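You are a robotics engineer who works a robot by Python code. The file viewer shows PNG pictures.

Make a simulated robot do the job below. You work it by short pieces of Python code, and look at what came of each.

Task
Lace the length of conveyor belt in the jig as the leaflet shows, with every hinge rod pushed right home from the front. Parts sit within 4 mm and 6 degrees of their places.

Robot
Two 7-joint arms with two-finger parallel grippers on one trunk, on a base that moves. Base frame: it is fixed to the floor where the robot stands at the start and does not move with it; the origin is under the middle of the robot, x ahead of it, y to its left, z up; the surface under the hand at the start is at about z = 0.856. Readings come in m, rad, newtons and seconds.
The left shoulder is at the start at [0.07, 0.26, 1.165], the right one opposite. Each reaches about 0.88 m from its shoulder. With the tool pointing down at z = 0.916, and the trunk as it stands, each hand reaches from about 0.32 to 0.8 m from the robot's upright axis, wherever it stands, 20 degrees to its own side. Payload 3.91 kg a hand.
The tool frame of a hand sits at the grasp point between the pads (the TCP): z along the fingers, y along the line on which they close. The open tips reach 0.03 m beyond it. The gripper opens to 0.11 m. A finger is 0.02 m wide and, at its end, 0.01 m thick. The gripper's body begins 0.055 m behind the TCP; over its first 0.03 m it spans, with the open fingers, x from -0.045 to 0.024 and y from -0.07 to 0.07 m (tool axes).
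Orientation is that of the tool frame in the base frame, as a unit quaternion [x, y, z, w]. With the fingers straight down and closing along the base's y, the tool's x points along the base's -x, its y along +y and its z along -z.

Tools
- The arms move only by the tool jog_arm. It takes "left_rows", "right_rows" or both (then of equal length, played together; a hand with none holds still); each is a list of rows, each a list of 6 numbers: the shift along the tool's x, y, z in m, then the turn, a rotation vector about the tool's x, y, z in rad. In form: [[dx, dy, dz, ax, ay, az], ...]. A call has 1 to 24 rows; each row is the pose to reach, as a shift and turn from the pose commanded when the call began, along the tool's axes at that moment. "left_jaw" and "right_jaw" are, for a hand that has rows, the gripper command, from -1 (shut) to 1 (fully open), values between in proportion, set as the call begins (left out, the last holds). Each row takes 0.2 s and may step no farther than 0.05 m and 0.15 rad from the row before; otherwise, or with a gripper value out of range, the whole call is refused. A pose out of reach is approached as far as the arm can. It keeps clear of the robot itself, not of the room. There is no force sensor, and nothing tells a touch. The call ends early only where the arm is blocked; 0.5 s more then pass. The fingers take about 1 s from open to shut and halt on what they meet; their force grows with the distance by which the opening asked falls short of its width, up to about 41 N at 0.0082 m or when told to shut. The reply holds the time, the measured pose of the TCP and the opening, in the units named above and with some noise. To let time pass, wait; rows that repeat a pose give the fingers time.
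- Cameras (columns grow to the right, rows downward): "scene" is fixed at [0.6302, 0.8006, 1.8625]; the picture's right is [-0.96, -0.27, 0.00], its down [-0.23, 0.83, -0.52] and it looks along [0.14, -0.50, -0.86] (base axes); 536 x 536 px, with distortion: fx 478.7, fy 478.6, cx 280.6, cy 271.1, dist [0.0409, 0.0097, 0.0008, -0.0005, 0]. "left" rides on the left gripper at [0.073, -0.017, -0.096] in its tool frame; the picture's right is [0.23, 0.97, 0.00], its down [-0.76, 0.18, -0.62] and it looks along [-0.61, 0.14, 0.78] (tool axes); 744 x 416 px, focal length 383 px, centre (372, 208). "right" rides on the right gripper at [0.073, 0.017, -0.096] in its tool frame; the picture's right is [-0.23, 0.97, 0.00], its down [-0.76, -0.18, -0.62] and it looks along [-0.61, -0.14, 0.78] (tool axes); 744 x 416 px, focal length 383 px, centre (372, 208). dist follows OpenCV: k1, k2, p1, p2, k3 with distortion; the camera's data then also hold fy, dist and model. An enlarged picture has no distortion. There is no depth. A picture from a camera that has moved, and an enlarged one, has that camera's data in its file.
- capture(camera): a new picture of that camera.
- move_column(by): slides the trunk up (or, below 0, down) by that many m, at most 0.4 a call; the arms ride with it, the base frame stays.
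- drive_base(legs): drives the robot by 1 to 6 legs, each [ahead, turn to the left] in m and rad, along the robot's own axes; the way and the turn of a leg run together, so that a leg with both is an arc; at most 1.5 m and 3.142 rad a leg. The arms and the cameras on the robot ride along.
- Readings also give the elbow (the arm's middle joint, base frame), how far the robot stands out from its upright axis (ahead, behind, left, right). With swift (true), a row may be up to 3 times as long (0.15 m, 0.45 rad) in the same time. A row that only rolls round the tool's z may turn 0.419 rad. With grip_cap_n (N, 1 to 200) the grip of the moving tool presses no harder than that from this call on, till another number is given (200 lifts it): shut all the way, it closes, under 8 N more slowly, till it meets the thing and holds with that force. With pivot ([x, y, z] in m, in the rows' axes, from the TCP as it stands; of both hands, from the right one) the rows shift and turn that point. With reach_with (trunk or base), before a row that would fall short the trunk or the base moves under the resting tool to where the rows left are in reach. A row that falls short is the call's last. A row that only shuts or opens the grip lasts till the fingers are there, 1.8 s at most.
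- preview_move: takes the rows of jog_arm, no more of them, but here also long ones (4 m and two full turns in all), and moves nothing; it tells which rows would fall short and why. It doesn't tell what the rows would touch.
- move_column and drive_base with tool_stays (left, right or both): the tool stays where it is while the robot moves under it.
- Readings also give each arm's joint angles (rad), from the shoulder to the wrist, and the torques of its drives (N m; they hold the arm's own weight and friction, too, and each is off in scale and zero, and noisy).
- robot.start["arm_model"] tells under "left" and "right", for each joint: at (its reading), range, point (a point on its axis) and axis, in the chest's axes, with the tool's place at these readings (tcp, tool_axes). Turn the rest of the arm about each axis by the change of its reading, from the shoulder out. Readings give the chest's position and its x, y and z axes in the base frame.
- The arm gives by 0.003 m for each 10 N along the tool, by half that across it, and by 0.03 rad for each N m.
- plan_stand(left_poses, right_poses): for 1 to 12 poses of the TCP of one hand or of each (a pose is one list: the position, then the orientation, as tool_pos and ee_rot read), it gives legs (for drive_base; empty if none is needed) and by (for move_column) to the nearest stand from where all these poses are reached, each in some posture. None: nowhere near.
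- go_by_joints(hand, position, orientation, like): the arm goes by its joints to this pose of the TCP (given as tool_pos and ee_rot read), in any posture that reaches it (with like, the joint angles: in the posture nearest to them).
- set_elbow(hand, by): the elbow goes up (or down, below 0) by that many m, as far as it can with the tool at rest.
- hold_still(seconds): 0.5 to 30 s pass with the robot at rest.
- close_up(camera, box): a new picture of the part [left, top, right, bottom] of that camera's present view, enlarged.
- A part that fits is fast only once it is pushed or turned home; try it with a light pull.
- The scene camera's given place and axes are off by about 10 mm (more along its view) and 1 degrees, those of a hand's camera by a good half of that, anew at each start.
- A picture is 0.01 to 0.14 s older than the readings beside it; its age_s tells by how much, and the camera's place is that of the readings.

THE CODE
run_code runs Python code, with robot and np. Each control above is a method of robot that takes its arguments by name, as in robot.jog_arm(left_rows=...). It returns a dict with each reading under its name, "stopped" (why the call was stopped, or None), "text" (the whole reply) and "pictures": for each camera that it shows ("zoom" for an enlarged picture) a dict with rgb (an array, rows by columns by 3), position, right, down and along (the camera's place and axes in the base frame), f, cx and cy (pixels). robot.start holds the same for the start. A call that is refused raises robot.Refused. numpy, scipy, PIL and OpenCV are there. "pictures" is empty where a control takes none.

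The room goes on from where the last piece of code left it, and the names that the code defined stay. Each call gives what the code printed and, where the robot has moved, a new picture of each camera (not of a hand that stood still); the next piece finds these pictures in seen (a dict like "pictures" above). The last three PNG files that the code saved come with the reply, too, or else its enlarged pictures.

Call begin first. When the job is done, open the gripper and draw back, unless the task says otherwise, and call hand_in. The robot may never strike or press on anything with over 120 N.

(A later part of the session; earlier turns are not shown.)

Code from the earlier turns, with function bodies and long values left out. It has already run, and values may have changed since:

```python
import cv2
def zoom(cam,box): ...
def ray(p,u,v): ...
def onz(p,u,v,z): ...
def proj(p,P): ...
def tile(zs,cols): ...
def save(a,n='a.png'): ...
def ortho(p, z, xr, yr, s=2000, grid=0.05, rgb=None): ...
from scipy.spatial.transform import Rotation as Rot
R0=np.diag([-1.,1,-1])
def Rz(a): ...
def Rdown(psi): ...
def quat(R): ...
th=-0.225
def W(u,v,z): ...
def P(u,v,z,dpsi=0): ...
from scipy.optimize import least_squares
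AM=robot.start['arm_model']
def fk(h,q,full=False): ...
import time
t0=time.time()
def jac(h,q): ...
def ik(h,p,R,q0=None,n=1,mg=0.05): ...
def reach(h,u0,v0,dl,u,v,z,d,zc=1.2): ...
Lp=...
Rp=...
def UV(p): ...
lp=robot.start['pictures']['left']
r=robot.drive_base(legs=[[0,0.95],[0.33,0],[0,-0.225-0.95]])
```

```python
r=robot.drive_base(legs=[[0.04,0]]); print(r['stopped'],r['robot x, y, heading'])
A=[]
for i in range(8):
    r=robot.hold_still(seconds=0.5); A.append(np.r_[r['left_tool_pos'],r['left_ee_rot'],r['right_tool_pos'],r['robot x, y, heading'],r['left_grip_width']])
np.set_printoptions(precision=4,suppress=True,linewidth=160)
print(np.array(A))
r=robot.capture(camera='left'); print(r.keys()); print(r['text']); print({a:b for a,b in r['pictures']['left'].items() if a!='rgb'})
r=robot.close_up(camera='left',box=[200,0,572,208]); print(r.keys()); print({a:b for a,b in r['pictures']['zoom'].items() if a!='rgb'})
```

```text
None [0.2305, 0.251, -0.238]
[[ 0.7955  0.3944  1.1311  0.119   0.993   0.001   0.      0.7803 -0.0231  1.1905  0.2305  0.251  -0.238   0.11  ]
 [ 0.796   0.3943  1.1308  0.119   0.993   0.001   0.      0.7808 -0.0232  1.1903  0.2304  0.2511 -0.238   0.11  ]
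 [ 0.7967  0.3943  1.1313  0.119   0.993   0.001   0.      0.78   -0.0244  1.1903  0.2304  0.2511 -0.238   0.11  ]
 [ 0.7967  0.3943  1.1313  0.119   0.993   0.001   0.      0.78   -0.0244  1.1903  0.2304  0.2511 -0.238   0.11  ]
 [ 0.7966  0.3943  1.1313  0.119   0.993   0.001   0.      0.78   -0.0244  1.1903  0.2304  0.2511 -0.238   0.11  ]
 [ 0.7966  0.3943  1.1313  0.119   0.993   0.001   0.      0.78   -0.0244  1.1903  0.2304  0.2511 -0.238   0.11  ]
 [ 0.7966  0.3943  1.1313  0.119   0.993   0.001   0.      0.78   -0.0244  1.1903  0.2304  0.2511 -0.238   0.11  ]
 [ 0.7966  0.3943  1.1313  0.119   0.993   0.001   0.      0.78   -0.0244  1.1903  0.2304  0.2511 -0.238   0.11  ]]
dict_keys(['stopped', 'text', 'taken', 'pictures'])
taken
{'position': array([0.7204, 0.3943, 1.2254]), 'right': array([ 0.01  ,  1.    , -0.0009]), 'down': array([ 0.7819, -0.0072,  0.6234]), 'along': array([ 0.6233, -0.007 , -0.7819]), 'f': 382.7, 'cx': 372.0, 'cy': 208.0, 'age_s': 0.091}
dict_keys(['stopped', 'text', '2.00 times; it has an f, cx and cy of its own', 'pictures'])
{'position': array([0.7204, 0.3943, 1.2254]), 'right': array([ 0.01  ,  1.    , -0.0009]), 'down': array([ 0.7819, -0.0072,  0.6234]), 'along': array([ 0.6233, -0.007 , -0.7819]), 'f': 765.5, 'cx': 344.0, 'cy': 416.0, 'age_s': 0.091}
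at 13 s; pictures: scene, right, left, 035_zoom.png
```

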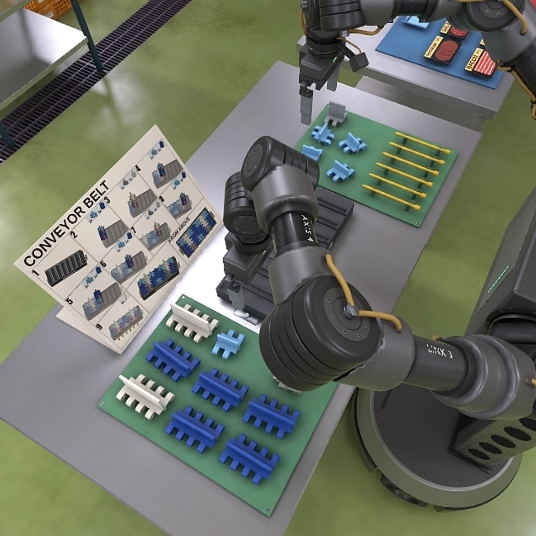

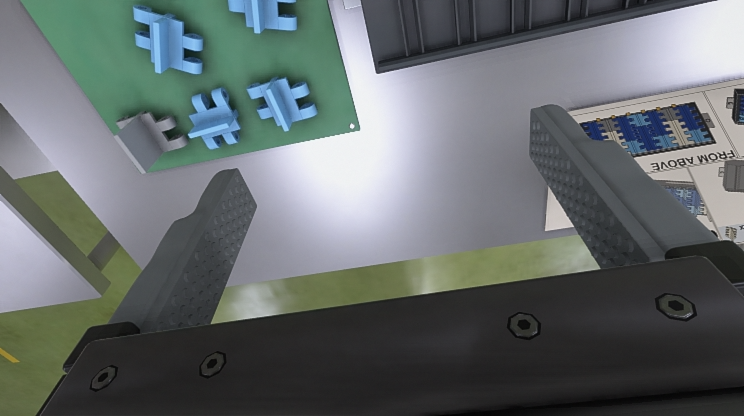

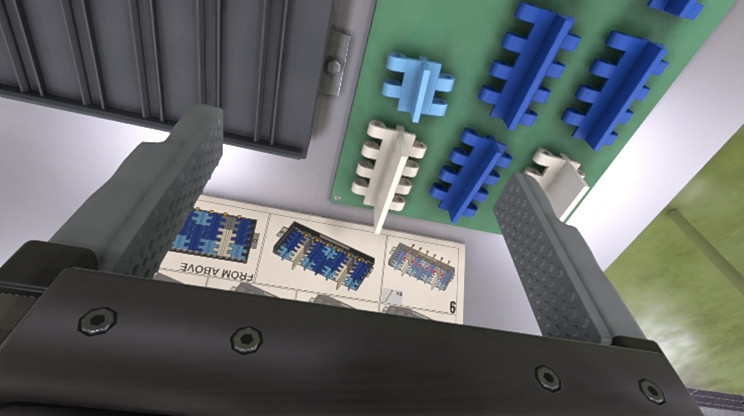

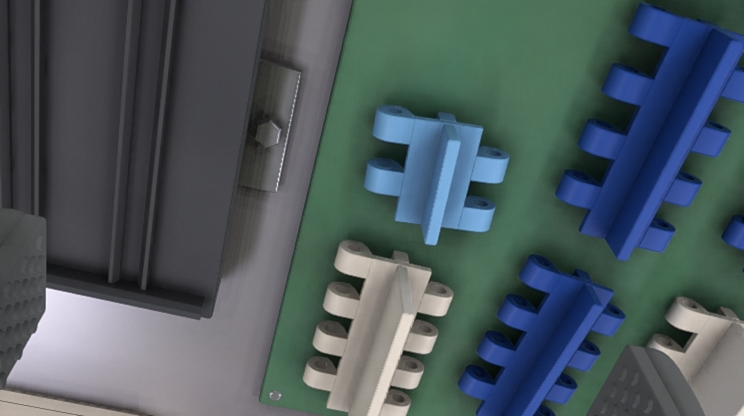

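```python
ST={}
def upd(r):
    for k,v in r.items():
        if k not in ('pictures',): ST[k]=v
    return r
upd(robot.hold_still(seconds=0.5))
def pose(h): return np.array(ST[h+'_tool_pos']),Rot.from_quat(ST[h+'_ee_rot']).as_matrix()
def rv(R): return Rot.from_matrix(R).as_rotvec()
def RV(v): return Rot.from_rotvec(v).as_matrix()
CMD={h:pose(h) for h in ('left','right')}
def resync():
    for h in ('left','right'): CMD[h]=pose(h)
def yaw_of(R): 
    M=R@R0; return np.arctan2(M[1,0],M[0,0])
def wrap(a): return (a+np.pi)%(2*np.pi)-np.pi
def hyaw(h,R):
    # yaw relative to table, unwrapped into the hand's own range
    a=wrap(yaw_of(R)-th)
    if h=='left' and a>1.0: a-=2*np.pi
    if h=='right' and a<-1.0: a+=2*np.pi
    return a
def path(h,p0,Ra,p1,Rb,step,astep):
    ya,yb=hyaw(h,Ra),hyaw(h,Rb)
    ta=rv(Rdown(th+ya).T@Ra); tb=rv(Rdown(th+yb).T@Rb)
    n=int(max(1,np.ceil(np.linalg.norm(p1-p0)/step),np.ceil((abs(yb-ya)+np.linalg.norm(tb-ta))/astep)))
    return [(p0+(p1-p0)*s,Rdown(th+ya+(yb-ya)*s)@RV(ta+(tb-ta)*s)) for s in np.arange(1,n+1)/n]
def play(h,poses,jaw=None,**kw):
    r=None
    while poses:
        chunk,poses=poses[:24],poses[24:]
        p0,Ra=CMD[h]
        rows=[np.r_[Ra.T@(p-p0),rv(Ra.T@R)].tolist() for p,R in chunk]
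        # keep each call's turn under pi
        k=next((i for i,x in enumerate(rows) if np.linalg.norm(x[3:])>2.6),None)
        if k: poses=chunk[k:]+poses; chunk=chunk[:k]; rows=rows[:k]
        a={h+'_rows':rows}
        if jaw is not None: a[h+'_jaw']=float(jaw)
        r=upd(robot.jog_arm(**a,**kw))
        CMD[h]=chunk[-1]
        if r['stopped']:
            print('STOPPED',r['stopped']); print(r['text'][:400]); CMD[h]=pose(h); raise RuntimeError('stopped')
    return r
def go(h,p,R=None,jaw=None,step=0.04,astep=0.14,hold=0,**kw):
    p0,Ra=CMD[h]; R=Ra if R is None else R
    ps=path(h,p0,Ra,np.array(p,float),R,step,astep); ps+=[ps[-1]]*hold
    return play(h,ps,jaw,**kw)
def err(h):
    p,R=pose(h); return np.r_[1000*UV(p-CMD[h][0]),1000*UV(rv(R@CMD[h][1].T))].round(1)
def cap(h): return robot.capture(camera=h)['pictures'][h]
def camR(p): return np.array([p['right'],p['down'],p['along']]).T
MNT={}
for h in ('left','right'):
    p=robot.start['pictures'][h]; Rt=Rot.from_quat(robot.start[h+'_ee_rot']).as_matrix()
    MNT[h]=(Rt.T@(p['position']-np.array(robot.start[h+'_tool_pos'])),Rt.T@camR(p)); print(MNT[h])
def look_pose(h,T,R,d,px=(372,130)):
    v=np.array([(px[0]-372)/382.7,(px[1]-208)/382.7,1]);v/=np.linalg.norm(v)
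    c=np.array(T)-d*(R@MNT[h][1]@v); return c-R@MNT[h][0]
VL=[]
T=W(0.73,0.60,0.875)
for yw,tilt,d in [(0,(0,0,0),0.30),(-0.6,(0,0,0),0.28),(-1.2,(0,0,0),0.33),(-1.8,(0,0,0),0.28)]:
    R=Rdown(th+yw)@RV(tilt); p=look_pose('left',T,R,d)
    go('left',p,R,hold=2); VL.append(cap('left')); print(UV(p),err('left'),np.round(ST['left_joint angles'],2))
save(tile(VL,2))
```

```text
(array([ 0.0756, -0.0175, -0.0957]), array([[ 0.2263, -0.7625, -0.6061],
       [ 0.974 ,  0.1773,  0.1408],
       [ 0.0002, -0.6223,  0.7828]]))
(array([ 0.0719,  0.0179, -0.0964]), array([[-0.2266, -0.7627, -0.6057],
       [ 0.974 , -0.1765, -0.1421],
       [ 0.0016, -0.6222,  0.7829]]))
[0.6731 0.5867 1.0467] [-0.6 -1.2 -0.7  1.8  2.2  0.6] [ 2.26  0.64 -2.16  1.91 -1.26  0.46  2.77]
[0.684  0.6179 1.0289] [ 0.6 -0.7  0.7  0.7  3.9 -0.3] [ 2.26  0.67 -2.26  1.86 -1.21  0.45  2.07]
[0.6894 0.6594 1.0734] [ 1.  -0.6  0.3 -4.4  4.6  2.8] [ 2.4   0.67 -2.38  1.76 -1.23  0.56  1.31]
[0.73   0.6493 1.0289] [-0.5 -1.8 -0.7  1.4  4.2  0.6] [ 2.22  0.62 -2.33  1.61 -1.21  0.51  0.67]
at 20 s; pictures: scene, left, a.png
```

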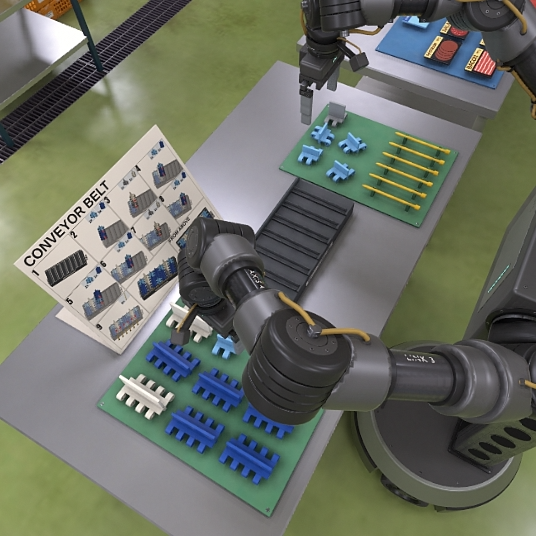

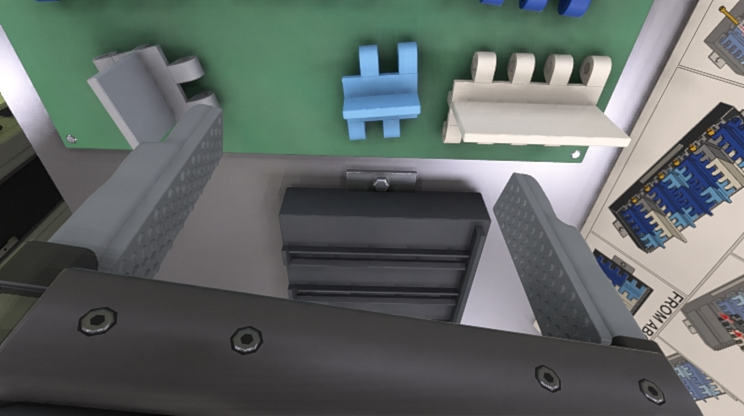

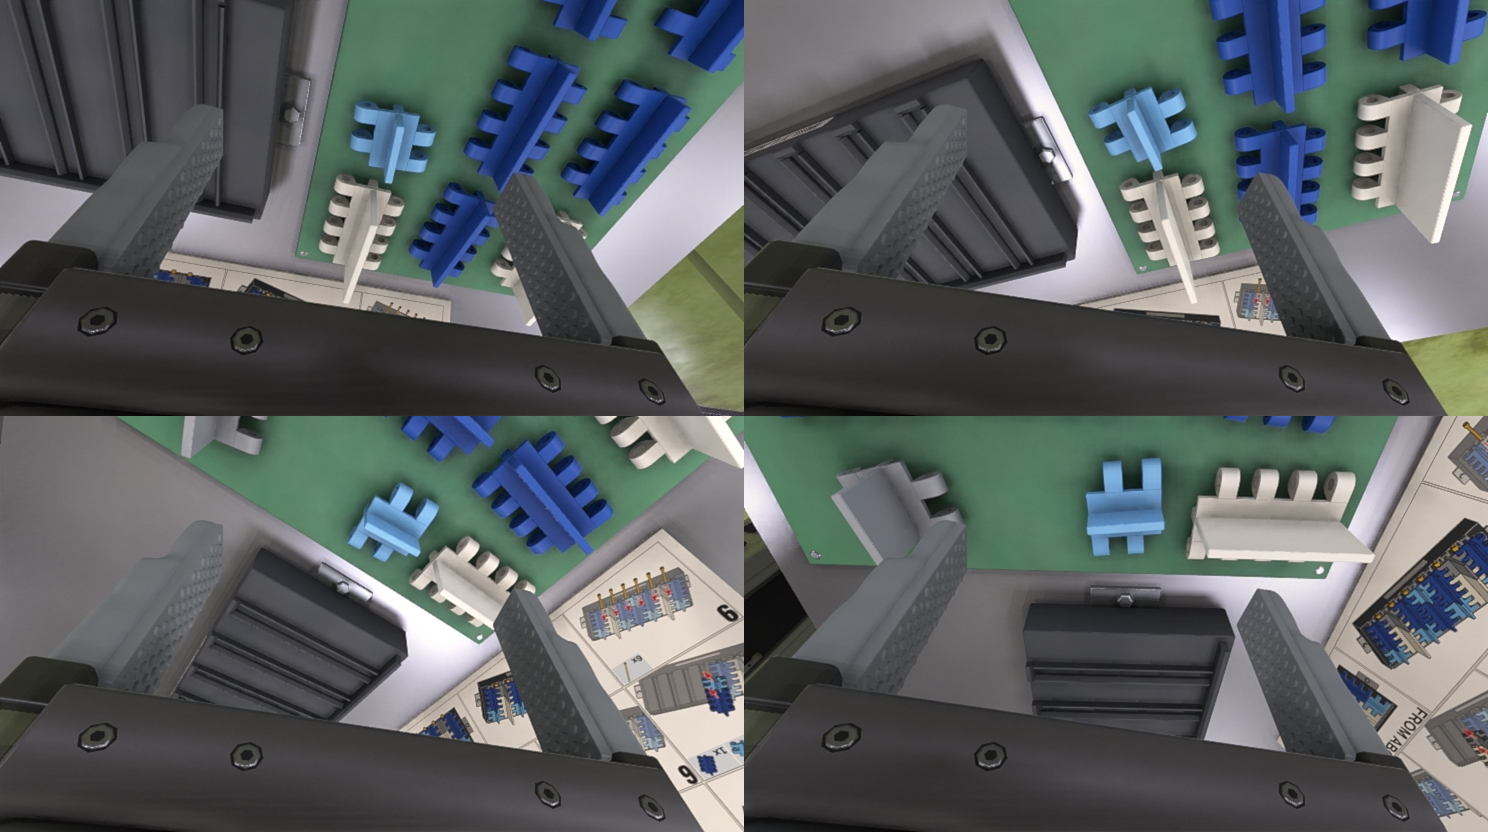

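```python
def hires(h,s=3,box=(0,0,744,276)):
    w,hh=744//s,int(416/s)
    hh-=hh%2
    out=np.zeros(((box[3]-box[1])*s,(box[2]-box[0])*s,3),np.float32); wt=np.zeros(out.shape[:2],np.float32)
    f=382.75*s; cx=(372-box[0])*s; cy=(208-box[1])*s
    xs=np.unique(np.linspace(box[0],box[2]-w,int(np.ceil((box[2]-box[0])/w))).astype(int))
    ys=np.unique(np.linspace(box[1],max(box[1],box[3]-hh),int(np.ceil((box[3]-box[1])/hh))).astype(int))
    for y in ys:
        for x in xs:
            z=zoom(h,[x,y,x+w,y+hh]); k=f/z['f']
            # pixel centres: centre (372,208) is taken at pixel corners
            M=np.array([[k,0,cx-k*z['cx']+0.5*k-0.5],[0,k,cy-k*z['cy']+0.5*k-0.5]])
            out+=cv2.warpAffine(z['rgb'].astype(np.float32),M,out.shape[1::-1],flags=cv2.INTER_LINEAR)
            wt+=cv2.warpAffine(np.ones(z['rgb'].shape[:2],np.float32),M,out.shape[1::-1],flags=cv2.INTER_LINEAR)
    p={a:z[a] for a in ('position','right','down','along')}
    p.update(rgb=np.clip(out/np.maximum(wt,1e-3)[...,None],0,255).astype(np.uint8),f=f,cx=cx-0.5,cy=cy-0.5,hand=h,s=s,box=box)
    p['tool']=pose(h); p['q']=np.array(ST[h+'_joint angles']); p['cmd']=CMD[h]; p['grip']=ST[h+'_grip_width']
    return p
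def settle(t=0.5): return upd(robot.hold_still(seconds=t))
VL=[]
t0=time.time()
for yw,tilt,d in [(-1.8,(0,0,0),0.28),(-2.5,(0,0,0),0.30),(-3.14,(0,0,0),0.27),(-3.6,(0,0,0),0.33),(-3.14,(0,0.3,0),0.3),(-2.2,(0,-0.25,0),0.3),(-1.2,(0,0,0),0.33),(-0.6,(0,0,0),0.27),(0,(0,0,0),0.33),(-0.2,(0,-0.3,0),0.27)]:
    R=Rdown(th+yw)@RV(tilt); p=look_pose('left',T,R,d)
    if p[2]<1.0: print('low',yw,p); continue
    go('left',p,R,hold=2); settle(); v=hires('left'); VL.append(v)
    pt,Rt=v['tool']
    print(UV(p),err('left'),np.round(ST['left_joint angles'],2),Rt.T@(v['position']-pt))
print(time.time()-t0)
save(VL[2],'a.png'); save(VL[-1],'b.png')
```

```text
[0.73   0.6493 1.0289] [-0.3 -1.6 -0.7  0.   2.8  2.3] [ 2.22  0.62 -2.33  1.62 -1.21  0.51  0.67] [ 0.0729 -0.0173 -0.0951]
[0.7676 0.6447 1.0467] [-0.6 -0.3 -1.2 -1.7  3.6 -3.8] [ 2.2   0.52 -2.35  1.41 -1.24  0.6  -0.14] [ 0.0717 -0.0168 -0.0958]
[0.7736 0.6103 1.02  ] [ 0.3 -0.5 -0.4 -4.4  3.5  1. ] [ 2.14  0.48 -2.32  1.42 -1.19  0.56 -0.69] [ 0.0705 -0.0164 -0.0959]
[0.8001 0.5836 1.0734] [ 1.  -0.5 -2.4 -4.   0.5  0.1] [ 2.18  0.32 -2.38  1.22 -1.23  0.74 -1.23] [ 0.0717 -0.0155 -0.0978]
[0.7336 0.6133 1.0558] [ 0.1 -0.1 -0.3 -0.9 -1.   2.4] [ 2.26  0.72 -2.15  1.88 -1.18  0.18 -0.44] [ 0.0705 -0.0176 -0.0959]
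[0.7767 0.6867 1.0273] [-0.9 -1.  -0.8 -0.2 -4.3  0.7] [ 2.06  0.5  -2.43  1.02 -1.34  0.92 -0.23] [ 0.0725 -0.0164 -0.0964]
[0.6894 0.6594 1.0734] [ 1.4 -0.1 -0.5  0.9  1.8  1.5] [ 2.34  0.7  -2.27  1.74 -1.34  0.53  1.28] [ 0.0725 -0.0172 -0.0959]
[0.6882 0.6162 1.02  ] [0.1 0.2 0.1 0.  0.  1.6] [ 2.19  0.69 -2.17  1.83 -1.28  0.4   2.05] [ 0.0726 -0.0176 -0.095 ]
[0.6599 0.5837 1.0734] [ 1.5 -0.6 -0.6 -2.2  1.8  0.6] [ 2.3   0.65 -2.1   1.93 -1.32  0.52  2.77] [ 0.0748 -0.017  -0.0949]
[0.6451 0.6068 1.0006] [-1.3 -0.4 -1.2 -5.7  0.2  4.4] [ 2.23  0.88 -2.14  2.27 -1.15  0.01  2.72] [ 0.0736 -0.0167 -0.0969]
116.66124606132507
at 42 s; pictures: scene, left
```

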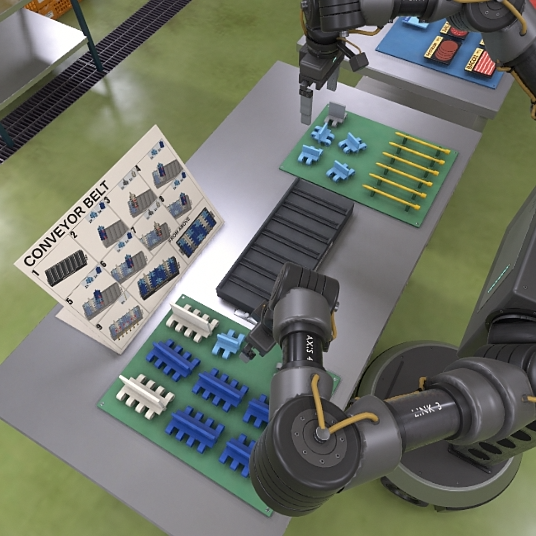

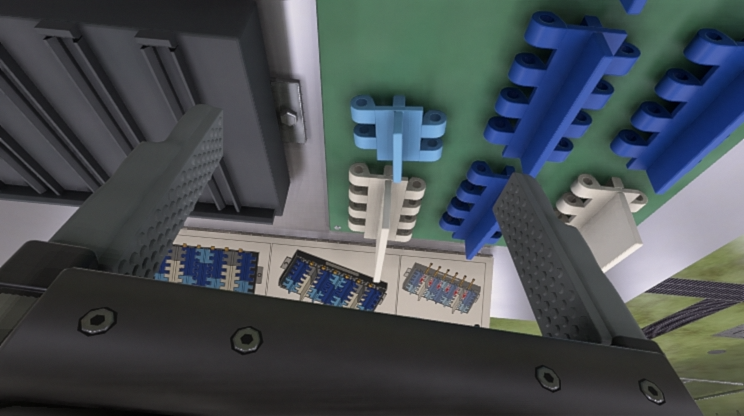

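View /workdir/runs/start0/b.png

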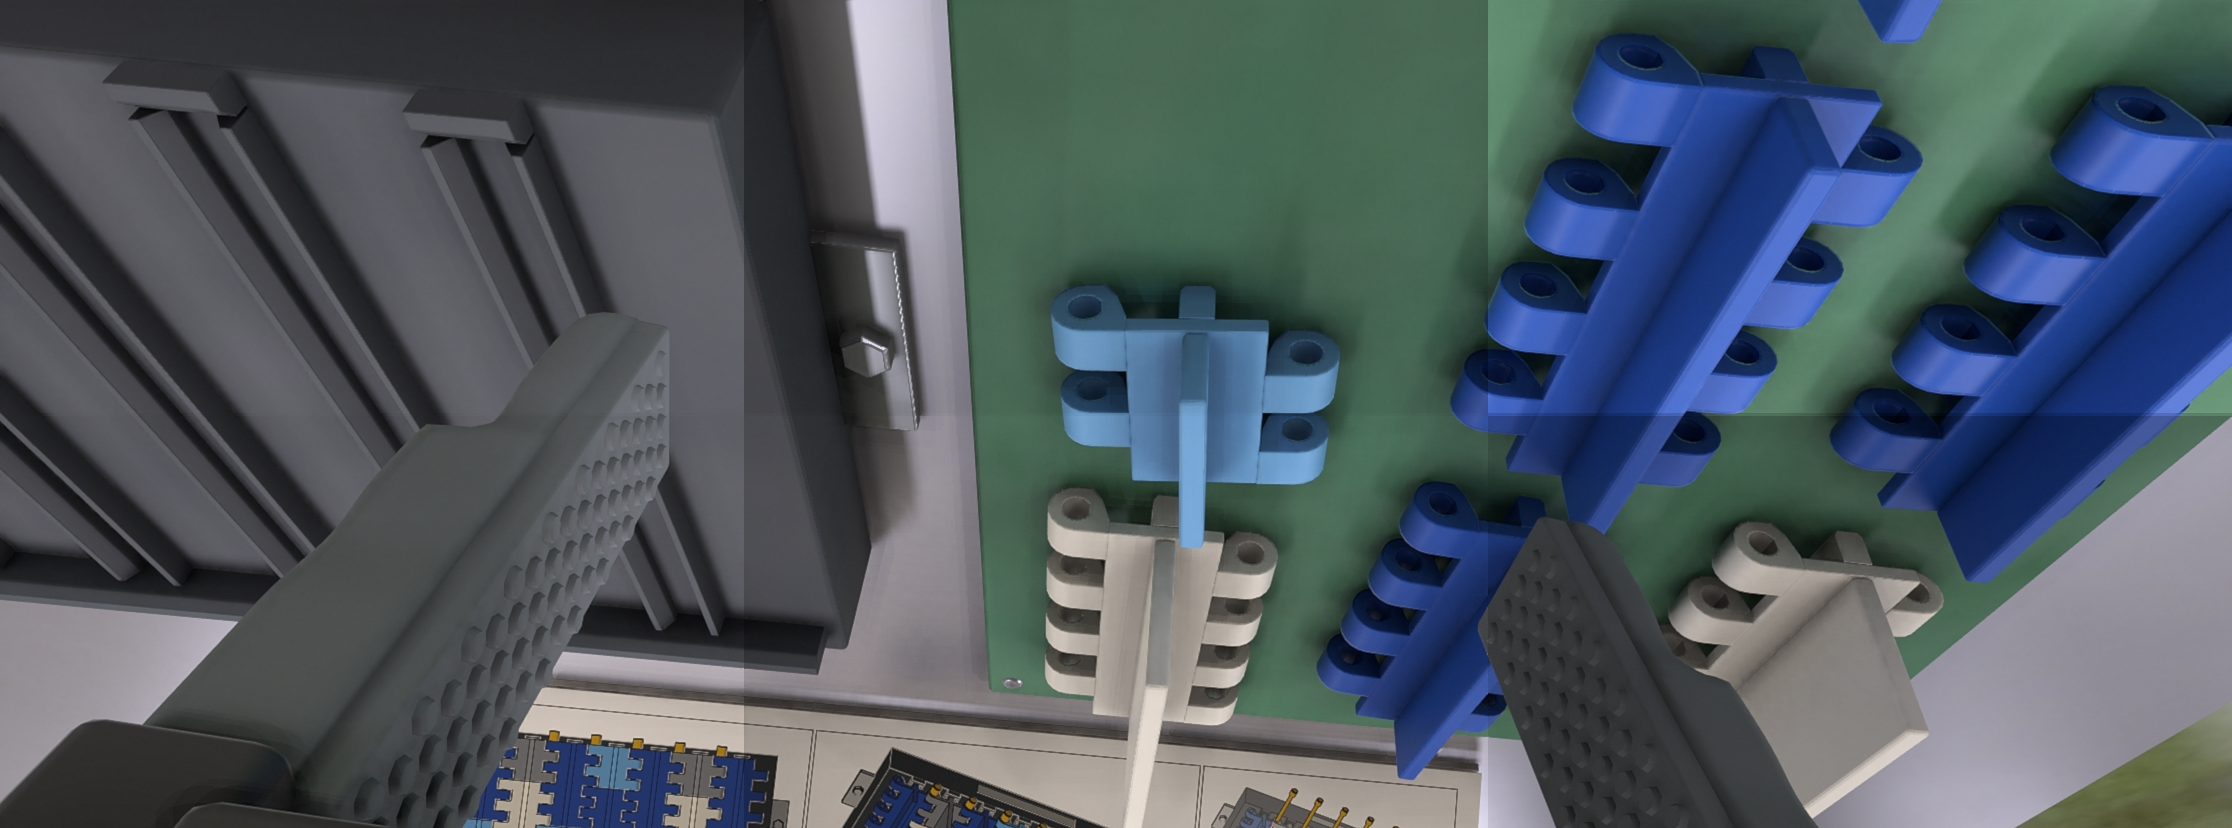

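View /workdir/runs/start0/a.png

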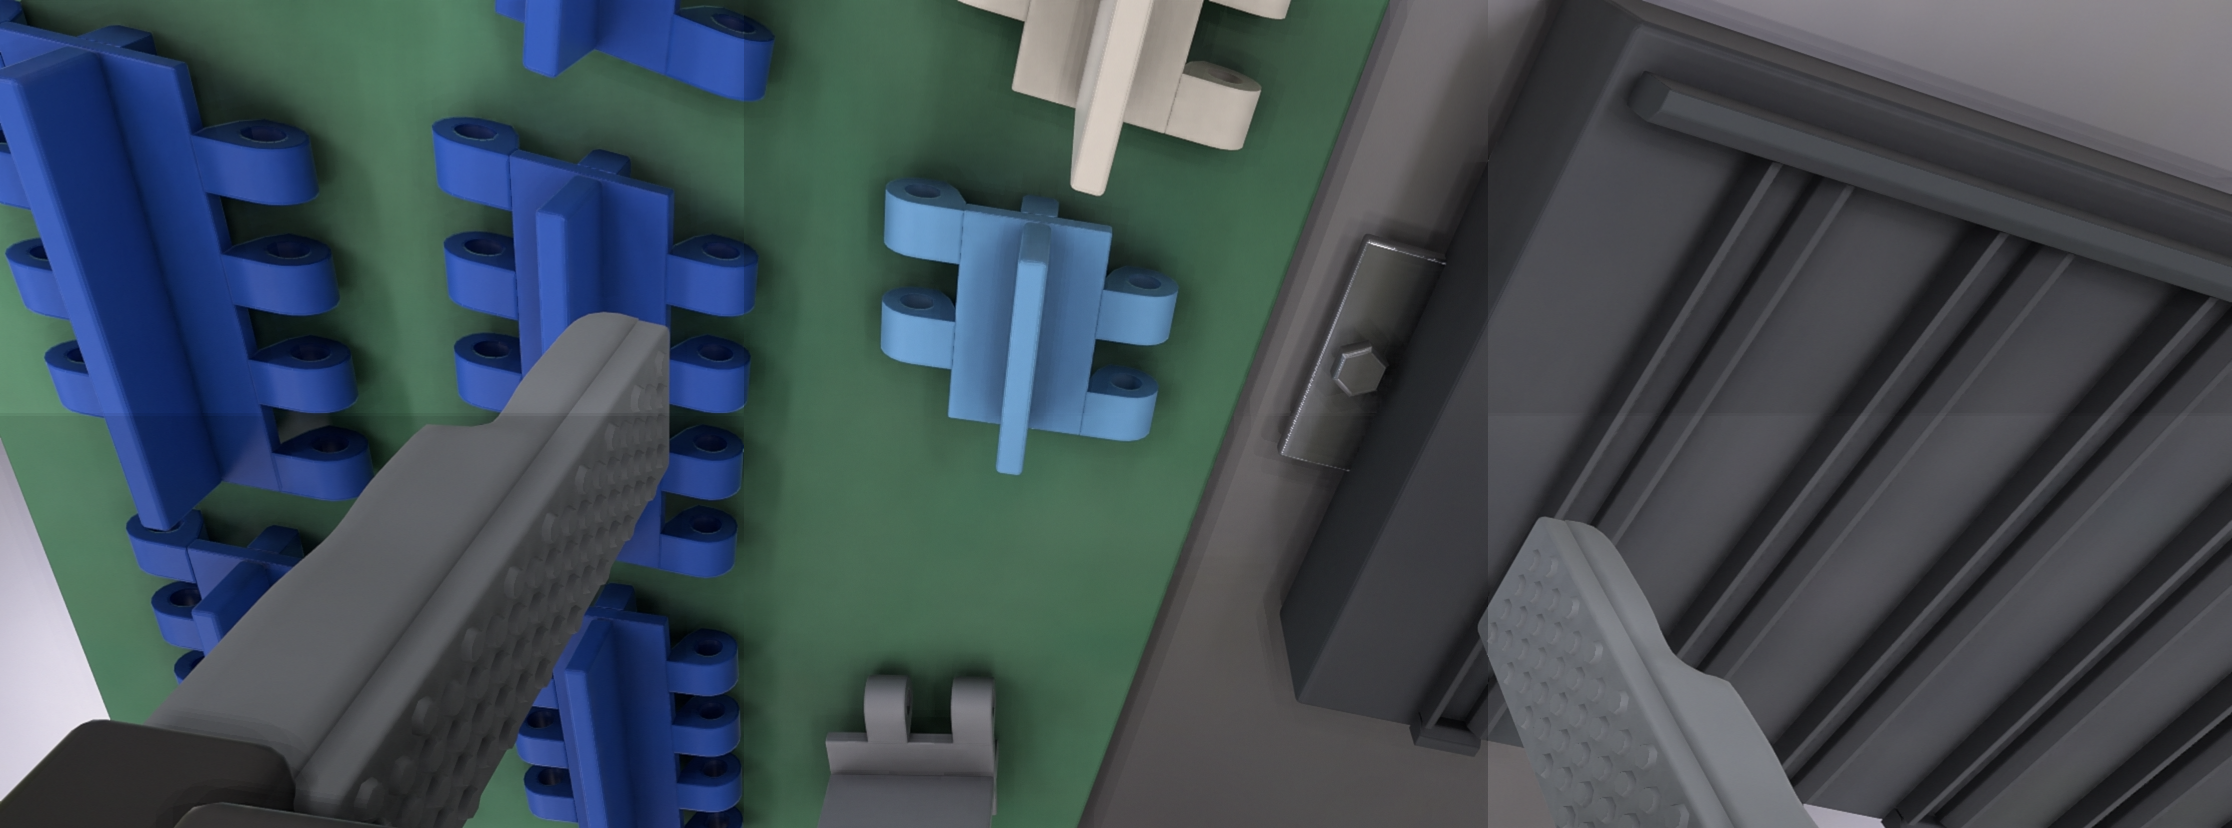

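```python
def orthoT(p,z,ur,vr,s=4000,grid=0.02):
    q=dict(p); Rm=Rz(-th)
    for a in ('position','right','down','along'): q[a]=Rm@np.array(p[a])
    return ortho(q,z,ur,vr,s,grid)
save(np.hstack([orthoT(VL[8],0.874,(0.62,0.9),(0.44,0.84),2000),orthoT(VL[3],0.874,(0.62,0.9),(0.44,0.84),2000)]),'c.png')
save(np.hstack([orthoT(VL[8],0.874,(0.68,0.77),(0.57,0.67),8000,0.01),orthoT(VL[3],0.874,(0.68,0.77),(0.57,0.67),8000,0.01)]),'d.png')
```

```text
at 42 s; pictures: c.png, d.png
```

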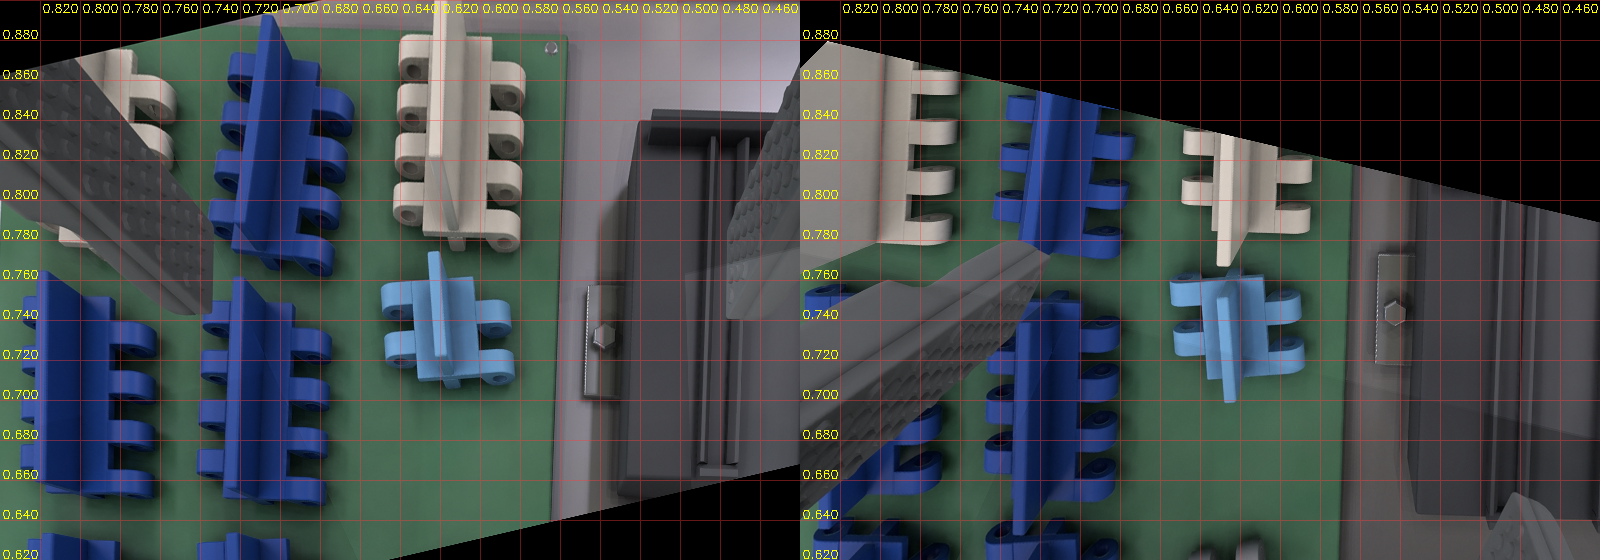

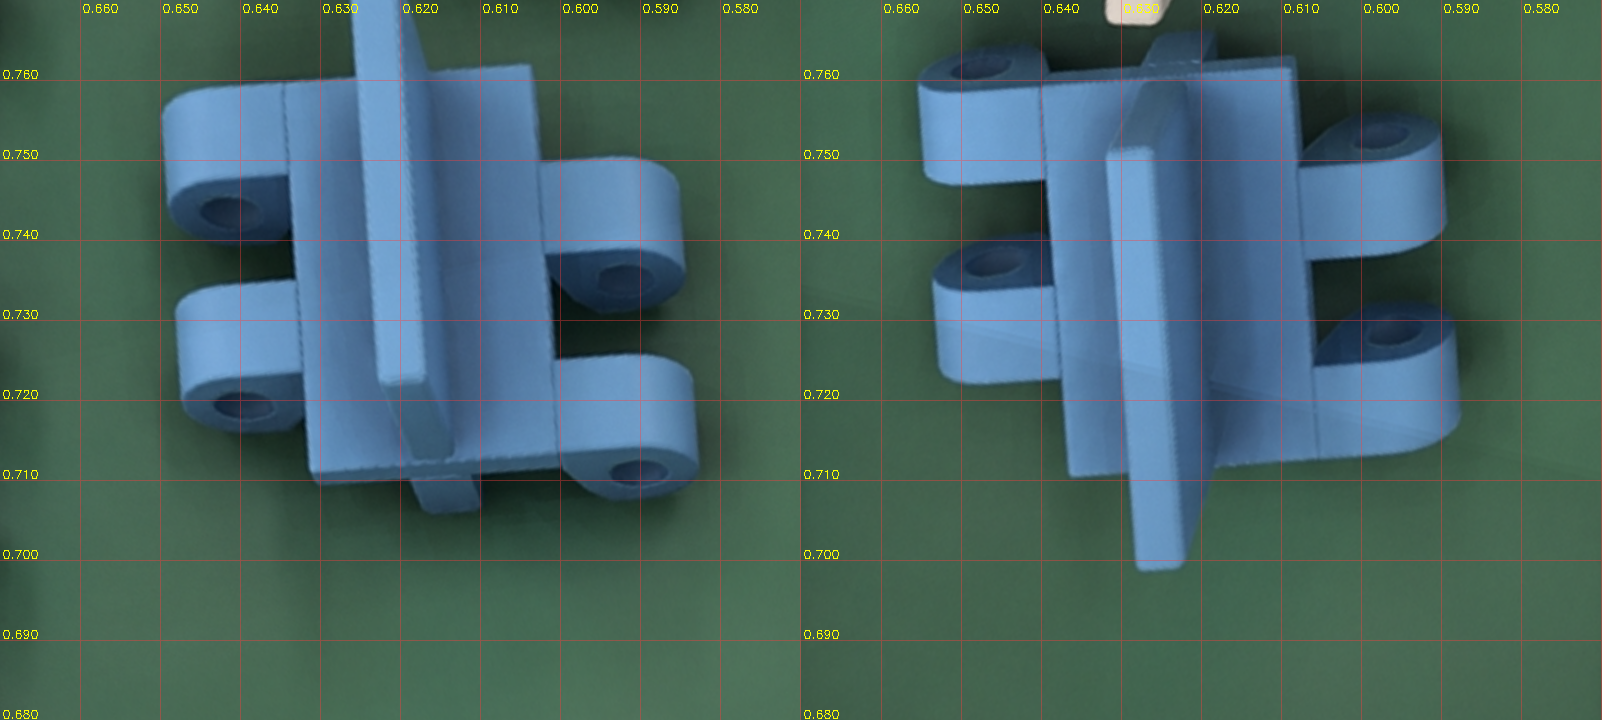

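```python
lib=r'''
from scipy.ndimage import map_coordinates, gaussian_filter
G=dict(end=0.0003,kw=0.0113,ph=0.0155,pt=0.003,R=0.008,hr=0.0038,ft=0.003,fl=0.022,fh=0.050,fe=0.0005,kh=0.004,hy=0.025,slot=0.0125)
KIND={'lb':(2,'fl'),'db':(4,'fl'),'w':(4,'fh'),'g':(2,'fh')}
def rect(b0,b1,c0,c1): return np.array([[b0,c0],[b1,c0],[b1,c1],[b0,c1]])
def mod_prisms(kind,g=None):
    g=G if g is None else g
    n,fk_=KIND[kind]; L=n*g['slot']; top=2*g['R']; e=L-g['end']
    Pz=[dict(poly=rect(-g['ph'],g['ph'],top-g['pt'],top),a=(-e,e)),
        dict(poly=rect(-g['ft'],g['ft'],top,top+g[fk_]),a=(-L+g['fe'],L-g['fe']),skip=[0,1],skipe=[0]),
        dict(poly=rect(-g['kh'],g['kh'],0,top-g['pt']),a=(-L+g['fe'],L-g['fe']),skip=[2,3],skipe=[2])]
    ang=np.linspace(-np.pi*0.72,np.pi/2,15)
    for i in range(2*n):
        ac=-L+(i+0.5)*g['slot']; s=1 if i%2 else -1
        pts=np.vstack([np.c_[g['hy']+g['R']*np.cos(ang),g['R']+g['R']*np.sin(ang)],[[g['ph'],top],[g['ph'],top-g['pt']-0.003]]])
        pts[:,0]*=s
        Pz.append(dict(poly=pts,a=(ac-g['kw']/2,ac+g['kw']/2),smooth=range(15),skip=[15,16],skipe=[15,16],hole=(s*g['hy'],g['R'],g['hr'])))
    return Pz
def samples(Pz,ds=0.003,cnt=None):
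    # points, tangents, and the two face normals (for smooth edges) ; cnt freezes the counts
    X=[];Tn=[];N1=[];N2=[];SM=[];C=[];it=iter(cnt) if cnt is not None else None
    def seg(p,q,n1=(0,0,0),n2=(0,0,0),sm=0):
        n=next(it) if it else max(1,int(round(np.linalg.norm(q-p)/ds))); C.append(n)
        s=((np.arange(n)+0.5)/n)[:,None]
        X.append(p+(q-p)*s);Tn.append(np.tile((q-p)/np.linalg.norm(q-p),(n,1)));N1.append(np.tile(n1,(n,1)));N2.append(np.tile(n2,(n,1)));SM.append(np.full(n,sm))
    for pr in Pz:
        if pr.get('noedge'): continue
        k0=len(X)
        po=pr['poly'];m=len(po);a0,a1=pr['a']; nr=normals(po)
        for j in range(m):
            if j not in pr.get('skip',()):
                seg(np.r_[a0,po[j]],np.r_[a1,po[j]],np.r_[0,nr[j-1]],np.r_[0,nr[j]],int(j in pr.get('smooth',())))
            if j not in pr.get('skipe',()):
                for a in (a0,a1): seg(np.r_[a,po[j]],np.r_[a,po[(j+1)%m]])
        if 'hole' in pr:
            b,c,r_=pr['hole']; t=np.arange(10)*2*np.pi/10
            for a in (a0,a1):
                X.append(np.c_[np.full(10,a),b+r_*np.cos(t),c+r_*np.sin(t)]);Tn.append(np.c_[np.zeros(10),-np.sin(t),np.cos(t)]);N1.append(np.zeros((10,3)));N2.append(np.zeros((10,3)));SM.append(np.zeros(10))
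        if pr.get('swap'):
            for Lst in (X,Tn,N1,N2):
                for k in range(k0,len(Lst)): Lst[k]=Lst[k][:,[1,0,2]]
    return dict(X=np.vstack(X),T=np.vstack(Tn),N1=np.vstack(N1),N2=np.vstack(N2),sm=np.concatenate(SM)>0,cnt=C)
def normals(po):
    d=np.roll(po,-1,0)-po; n=np.c_[d[:,1],-d[:,0]]; n/=np.linalg.norm(n,axis=1)[:,None]
    return n*np.sign(((po-po.mean(0))*n).sum(1))[:,None]
def blocked(Pz,X,c,eps=0.00008):
    out=np.zeros(len(X),bool)
    for pr in Pz:
        po=pr['poly'];n=normals(po)
        N=np.vstack([np.c_[np.zeros(len(n)),n],[[1,0,0],[-1,0,0]]]); d=np.r_[(n*po).sum(1),pr['a'][1],-pr['a'][0]]-eps
        if pr.get('swap'): N=N[:,[1,0,2]]
        s0=X@N.T-d; s1=(c@N.T-d)[None]; den=s0-s1
        with np.errstate(all='ignore'): t=s0/den
        tin=np.where((s0>0)&(s1<=0),t,0).max(1); tout=np.where((s0<=0)&(s1>0),t,1).min(1)
        out|=(tin<tout)&~((s0>0)&(s1>0)).any(1)
    return out
RT=Rz(-th)
CAL={'left':np.zeros(6),'right':np.zeros(6)}
def campose(v,cal=None,dv=None):
    # camera pose in table axes
    R=RT@camR(v); U,_,Vt=np.linalg.svd(R); R=U@Vt; c=RT@np.array(v['position'])
    cal=CAL[v['hand']] if cal is None else cal
    dv=v.get('dv',np.zeros(6)) if dv is None else dv
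    return c+R@cal[:3]+dv[:3], RV(dv[3:])@R@RV(cal[3:])
def pj(v,cp,X):
    q=(X-cp[0])@cp[1]; return np.stack([v['cx']+v['f']*q[...,0]/q[...,2],v['cy']+v['f']*q[...,1]/q[...,2]],-1)
def bp(v,px,z,cp=None):
    cp=campose(v) if cp is None else cp
    d=cp[1]@np.array([(px[0]-v['cx'])/v['f'],(px[1]-v['cy'])/v['f'],1]); return cp[0]+d*(z-cp[0][2])/d[2]
def oR(x): return Rz(x[5])@RV([x[3],x[4],0])
class Obj:
    def __init__(s,kind,x,name=None):
        s.kind=kind;s.x=np.array(x,float);s.name=name;s.build()
    def prisms(s,g=None): return MODELS[s.kind](g) if s.kind in MODELS else mod_prisms(s.kind,g)
    def build(s): s.P=s.prisms(); s.S=samples(s.P,0.006 if s.kind=='jig' else 0.003)
    def w(s,X,x=None):
        x=s.x if x is None else x; return X@oR(x).T+x[:3]
    def l(s,X): return (X-s.x[:3])@oR(s.x)
if 'MODELS' not in globals(): MODELS={}
def visible(v,cp,o,objs):
    S=o.S; c=o.l(cp[0]); d=c-S['X']
    ok=~S['sm']|((d*S['N1']).sum(1)*(d*S['N2']).sum(1)<0)
    Xw=o.w(S['X']); uv=pj(v,cp,Xw); H_,W_=v['rgb'].shape[:2]
    ok&=(uv[:,0]>4)&(uv[:,0]<W_-5)&(uv[:,1]>4)&(uv[:,1]<H_-5)&(((Xw-cp[0])@cp[1])[:,2]>0.02)
    idx=np.where(ok)[0]
    if 'mask' in v: idx=idx[v['mask'][uv[idx,1].astype(int),uv[idx,0].astype(int)]==0]
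    for o2 in objs:
        if len(idx)==0: break
        if o2 is not o and o2.kind!='jig' and o.kind!='jig' and np.linalg.norm(o2.x[:2]-o.x[:2])>0.2: continue
        idx=idx[~blocked(o2.P,o2.l(Xw[idx]),o2.l(cp[0]))]
    return idx
def match(v,cp,o,idx,rad,thr=2.0):
    if 'sm' not in v: v['sm']=cv2.GaussianBlur(np.log(v['rgb'].astype(np.float32)+20)*60,(0,0),0.8)
    X=o.w(o.S['X'][idx]); uv=pj(v,cp,X); t=pj(v,cp,o.w(o.S['X'][idx]+1e-4*o.S['T'][idx]))-uv
    t/=np.linalg.norm(t,axis=1)[:,None]+1e-12; n=np.c_[-t[:,1],t[:,0]]
    k=np.arange(-rad-2,rad+3); acc=0
    for a in (-2,-1,0,1,2):
        pts=(uv[:,None]+n[:,None]*k[None,:,None]+t[:,None]*a*1.2).astype(np.float32)
        acc=acc+cv2.remap(v['sm'],pts[...,0],pts[...,1],cv2.INTER_LINEAR,borderMode=cv2.BORDER_REPLICATE)/5
    g=np.linalg.norm(acc[:,2:]-acc[:,:-2],axis=2)/2; kk=k[1:-1]
    pk=(g[:,1:-1]>=g[:,:-2])&(g[:,1:-1]>=g[:,2:])
    sc_=np.sqrt(g[:,1:-1])*pk*np.exp(-0.5*(kk[1:-1]/(0.8*rad))**2)
    j=sc_.argmax(1)+1; r_=np.arange(len(j)); g0,gm,gp=g[r_,j],g[r_,j-1],g[r_,j+1]
    off=kk[j]+np.clip(0.5*(gm-gp)/np.minimum(gm-2*g0+gp,-1e-6),-.5,.5)
    ok=(g0>thr)&(sc_.max(1)>0)
    return idx[ok],(uv+n*off[:,None])[ok],n[ok],np.minimum(1,g0[ok]/(3*thr))
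def overlay(v,objs,allobjs=None,cp=None,col=(255,0,0),r=1):
    im=v['rgb'].copy(); cp=campose(v) if cp is None else cp
    for o in objs:
        idx=visible(v,cp,o,allobjs or objs)
        for p in pj(v,cp,o.w(o.S['X'][idx])): cv2.circle(im,(int(round(p[0]*8)),int(round(p[1]*8))),r*8,col,-1,cv2.LINE_AA,3)
    return im
def crop(im,c,w,h=None):
    h=w if h is None else h
    return cv2.getRectSubPix(im,(w,h),(float(int(c[0])),float(int(c[1]))))
'''
exec(lib)
FM={'left':[[(147,722),(420,428),(495,422),(560,335),(600,312),(668,328),(668,470),(560,655),(480,780),(440,828),(0,828),(0,795),(90,720)],[(1540,517),(1600,528),(1668,660),(1730,682),(1815,828),(1555,828),(1480,628)]]}
def setmask(v):
    m=np.zeros(v['rgb'].shape[:2],np.uint8)
    for pl in FM[v['hand']]: cv2.fillPoly(m,[np.int32(np.array(pl)*v['s']/3-np.array(v['box'][:2])*v['s'])],1)
    v['mask']=cv2.dilate(m,np.ones((17,17),np.uint8))
for v in VL: setmask(v)
def silh(v,cp,o):
    m=np.zeros(v['rgb'].shape[:2],np.uint8)
    for pr in o.P:
        X=np.vstack([np.c_[np.full(len(pr['poly']),a),pr['poly']] for a in pr['a']])
        cv2.fillConvexPoly(m,cv2.convexHull(np.int32(np.round(pj(v,cp,o.w(X))))),1)
    return m
def lbmask(v):
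    f=v['rgb'].astype(np.float32); r_,g_,b_=f[...,0],f[...,1],f[...,2]
    return ((b_>g_*1.12)&(g_>r_*1.15)&(b_<g_*1.65)).astype(np.uint8)
lb=Obj('lb',[0.736,0.620,0.858,0,0,0.05])
obs=[]
for v in VL:
    cp=campose(v); m=silh(v,cp,lb); c=np.array(np.nonzero(m)[::-1]).mean(1)
    n,lab,st,ce=cv2.connectedComponentsWithStats(lbmask(v)); j=[i for i in range(1,n) if st[i,4]>5000]; j=min(j,key=lambda i:np.linalg.norm(ce[i]-c))
    p0=pj(v,cp,lb.x[:3]+[0,0,0.016]); obs.append(p0+ce[j]-c); print(ce[j]-c,st[j,4],m.sum())
def f(x): return np.r_[np.concatenate([pj(v,campose(v,x[:6]),x[6:9])-o for v,o in zip(VL,obs)])/3,x[:3]/0.005,x[3:6]/0.01]
s=least_squares(f,np.r_[np.zeros(6),lb.x[:3]+[0,0,0.016]]); print(s.x,s.fun*3)
CAL['left']=s.x[:6]; lb.x[:3]=s.x[6:9]-[0,0,0.016]
save(tile([crop(overlay(v,[lb]),pj(v,campose(v),lb.x[:3]+[0,0,0.016]),360) for v in VL],5),'c.png')
```

```text
[-6.6222  4.6157] 47100 47044
[-3.8036  3.5485] 44369 44549
[-7.2944 11.3401] 53889 54470
[-9.6662  1.5914] 34126 34291
[-9.2157  7.6905] 40620 40392
[-5.5667  4.6204] 43160 43778
[-1.64   4.951] 34587 34607
[-7.998   9.3667] 50779 51402
[-8.7182 -0.1039] 32356 32653
[-5.0119  5.1583] 45617 46375
[ 0.0008 -0.0047 -0.0022 -0.0091  0.003   0.0017  0.7363  0.6203  0.8718] [ 0.4149  2.162  -2.7703  1.4287 -0.1746 -4.7229  2.4685  1.5872  1.5334 -0.6945 -0.2682 -1.0321 -3.9342 -0.7592  1.4873 -1.5728  2.4926  4.4008 -0.9424
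 -0.0558  0.455  -2.8049 -1.3133 -2.728   0.8924  0.5031]
at 42 s; pictures: c.png
```

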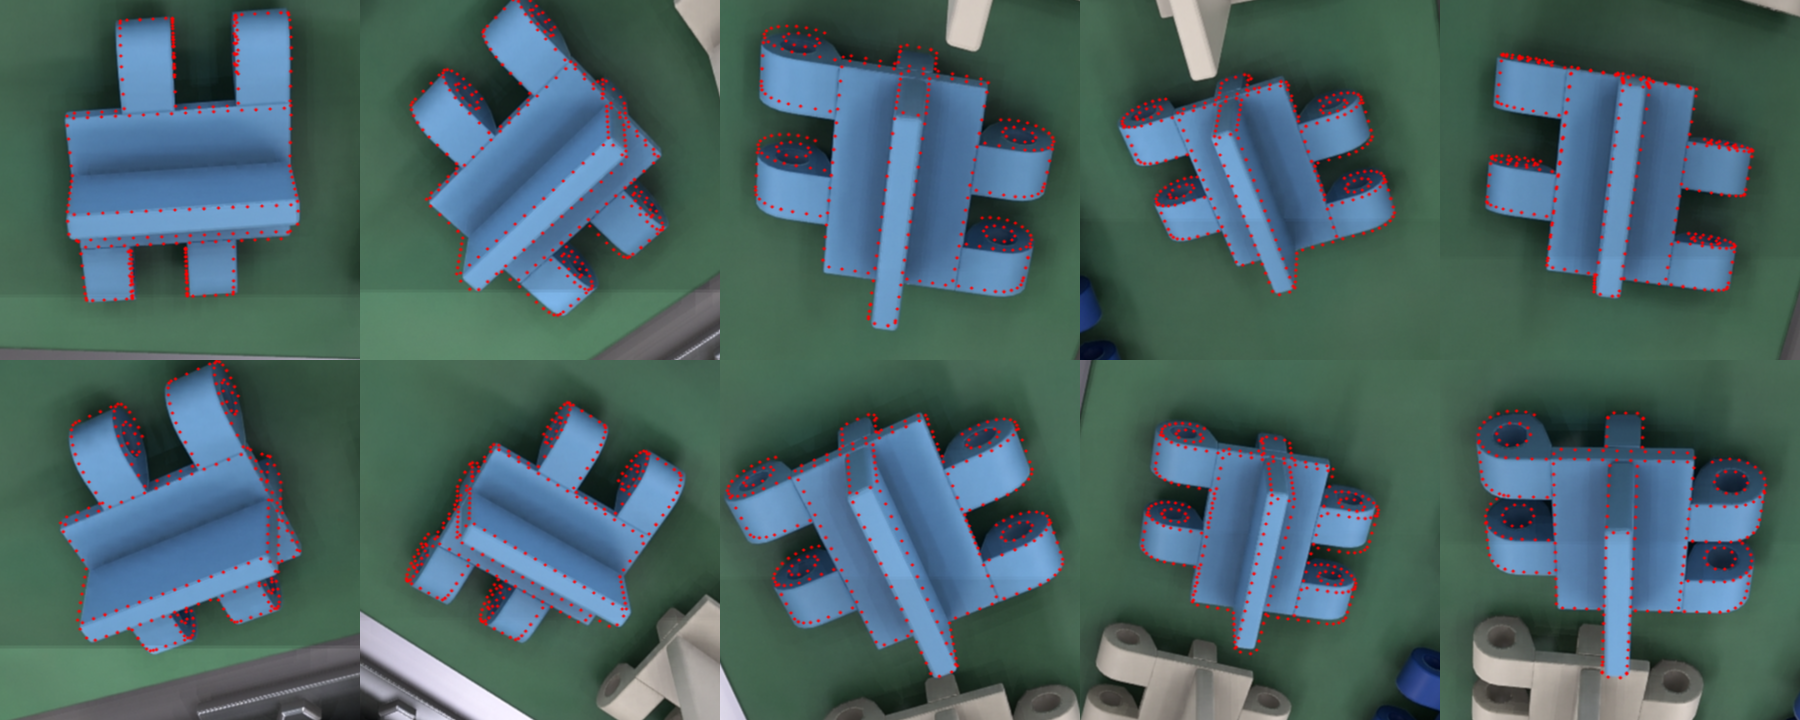

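```python
lib2=r'''
def lm(f,x0,iters=6,scale=1.0,nrob=None,eps=1e-6):
    x=np.array(x0,float)
    for it in range(iters):
        r=f(x); nr=len(r) if nrob is None else nrob
        if it%3==0:
            J=np.empty((len(r),len(x)))
            for i in range(len(x)):
                y=x.copy();y[i]+=eps;J[:,i]=(f(y)-r)/eps
        w=np.ones(len(r)); w[:nr]=1/(1+(r[:nr]/scale)**2)
        Hs=J.T@(J*w[:,None]); x=x-np.linalg.solve(Hs+1e-9*np.eye(len(x)),J.T@(w*r))
    return x,f(x),Hs
def BA(views,free,objs=None,rads=(12,6,3),cal=(),geo=(),dvs=None,dof=(0,1,2,5),prior=None,wgt=0.3,verbose=True,gd=None,thr=2.0):
    objs=objs or free; gd=G if gd is None else gd
    x00=[o.x.copy() for o in free]; dof=list(dof); fitobjs=[o for o in objs if not getattr(o,'nofit',False)] if (dvs is not None or cal) else free
    for rad in rads:
        M=[]
        for vi,v in enumerate(views):
            cp=campose(v)
            for o in fitobjs:
                idx=visible(v,cp,o,objs)
                if len(idx)>5: M.append((vi,o)+match(v,cp,o,idx,rad,thr))
        x0=np.concatenate([o.x[dof] for o in free]+[CAL[h] for h in cal]+[[gd[k] for k in geo]]+([v.get('dv',np.zeros(6)) for v in views] if dvs is not None else []))
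        cache={}
        def unpack(x):
            k=0;xs={}
            for o in free: y=o.x.copy();y[dof]=x[k:k+len(dof)];xs[id(o)]=y;k+=len(dof)
            cl=dict(CAL)
            for h in cal: cl[h]=x[k:k+6];k+=6
            g=dict(gd)
            for a in geo: g[a]=x[k];k+=1
            dv=x[k:].reshape(-1,6) if dvs is not None else [v.get('dv',np.zeros(6)) for v in views]
            return xs,cl,g,dv
        def f(x):
            xs,cl,g,dv=unpack(x); cps=[campose(v,cl[v['hand']],d) for v,d in zip(views,dv)]; Xw={}
            for o in fitobjs:
                X=o.S['X']
                if geo and ((o.kind in KIND)==(gd is G)):
                    key=(o.kind,)+tuple(g[a] for a in geo)
                    if key not in cache: cache[key]=samples(o.prisms(g),cnt=o.S['cnt'])['X']
                    X=cache[key]
                Xw[id(o)]=o.w(X,xs.get(id(o)))
            out=[((pj(views[vi],cps[vi],Xw[id(o)][idx])-pt)*n).sum(1)*w*wgt for vi,o,idx,pt,n,w in M]
            if dvs is not None: out.append((dv/np.repeat(dvs,3)).ravel())
            for h in cal: out.append(cl[h]/np.repeat([0.006,0.012],3))
            for a in geo: out.append([(g[a]-gd[a])/0.002])
            for o,xo in zip(free,x00): out.append(((xs[id(o)]-xo)/np.array(prior if prior is not None else [.02,.02,.02,.2,.2,.2]))[dof])
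            return np.concatenate(out)
        nrob=sum(len(m[2]) for m in M)
        x,r,Hs=lm(f,x0,6,scale=wgt*max(0.8,rad/4),nrob=nrob)
        xs,cl,g,dv=unpack(x)
        for o in free: o.x=xs[id(o)]
        CAL.update(cl); gd.update(g)
        if geo:
            for o in objs: o.build()
        if dvs is not None:
            for v,d in zip(views,dv): v['dv']=d.copy()
    res=np.abs(r[:nrob])/wgt
    if verbose: print('n',nrob,'median px',np.median(res).round(2),'inl',(res<1).mean().round(2))
    return np.median(res),Hs
'''
exec(lib2)
z0=0.856
M={'lbL':lb,'w1':Obj('w',[0.832,0.622,z0,0,0,-0.02]),'w2':Obj('w',[0.828,0.793,z0,0,0,-0.02]),
   'd1':Obj('db',[0.821,0.705,z0,0,0,-0.12]),'d2':Obj('db',[0.701,0.704,z0,0,0,0.0]),'d3':Obj('db',[0.703,0.794,z0,0,0,0.0])}
print(lb.x)
t0=time.time()
BA(VL,[lb],cal=['left'],dvs=(0.0007,0.003),rads=(8,4))
print(CAL,lb.x,time.time()-t0)
for o in M.values(): o.x[2]=lb.x[2]
for k in M:
    if k!='lbL': BA(VL,[M[k]],list(M.values()),rads=(25,15,8,4),dof=(0,1,5)); print(k,M[k].x)
save(tile([cv2.resize(overlay(VL[i],list(M.values()),r=2),None,fx=.7,fy=.7,interpolation=cv2.INTER_AREA) for i in (8,3)],1),'c.png')
```

```text
[0.7363 0.6203 0.8558 0.     0.     0.05  ]
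n 2840 median px 0.56 inl 0.72
{'left': array([ 0.    , -0.0017, -0.0005,  0.0007,  0.0055,  0.0017]), 'right': array([0., 0., 0., 0., 0., 0.])} [0.7362 0.6202 0.8567 0.     0.     0.0725] 1.7555713653564453
n 1701 median px 1.18 inl 0.44
w1 [ 0.8342  0.6198  0.8567  0.      0.     -0.0358]
n 981 median px 1.13 inl 0.45
w2 [ 0.8288  0.7978  0.8567  0.      0.     -0.0543]
n 2200 median px 0.86 inl 0.57
d1 [ 0.8237  0.7069  0.8567  0.      0.     -0.132 ]
n 931 median px 1.02 inl 0.49
d2 [ 0.6993  0.7034  0.8567  0.      0.     -0.0286]
n 577 median px 1.02 inl 0.5
d3 [ 0.7026  0.7936  0.8567  0.      0.     -0.0096]
at 42 s; pictures: c.png
```

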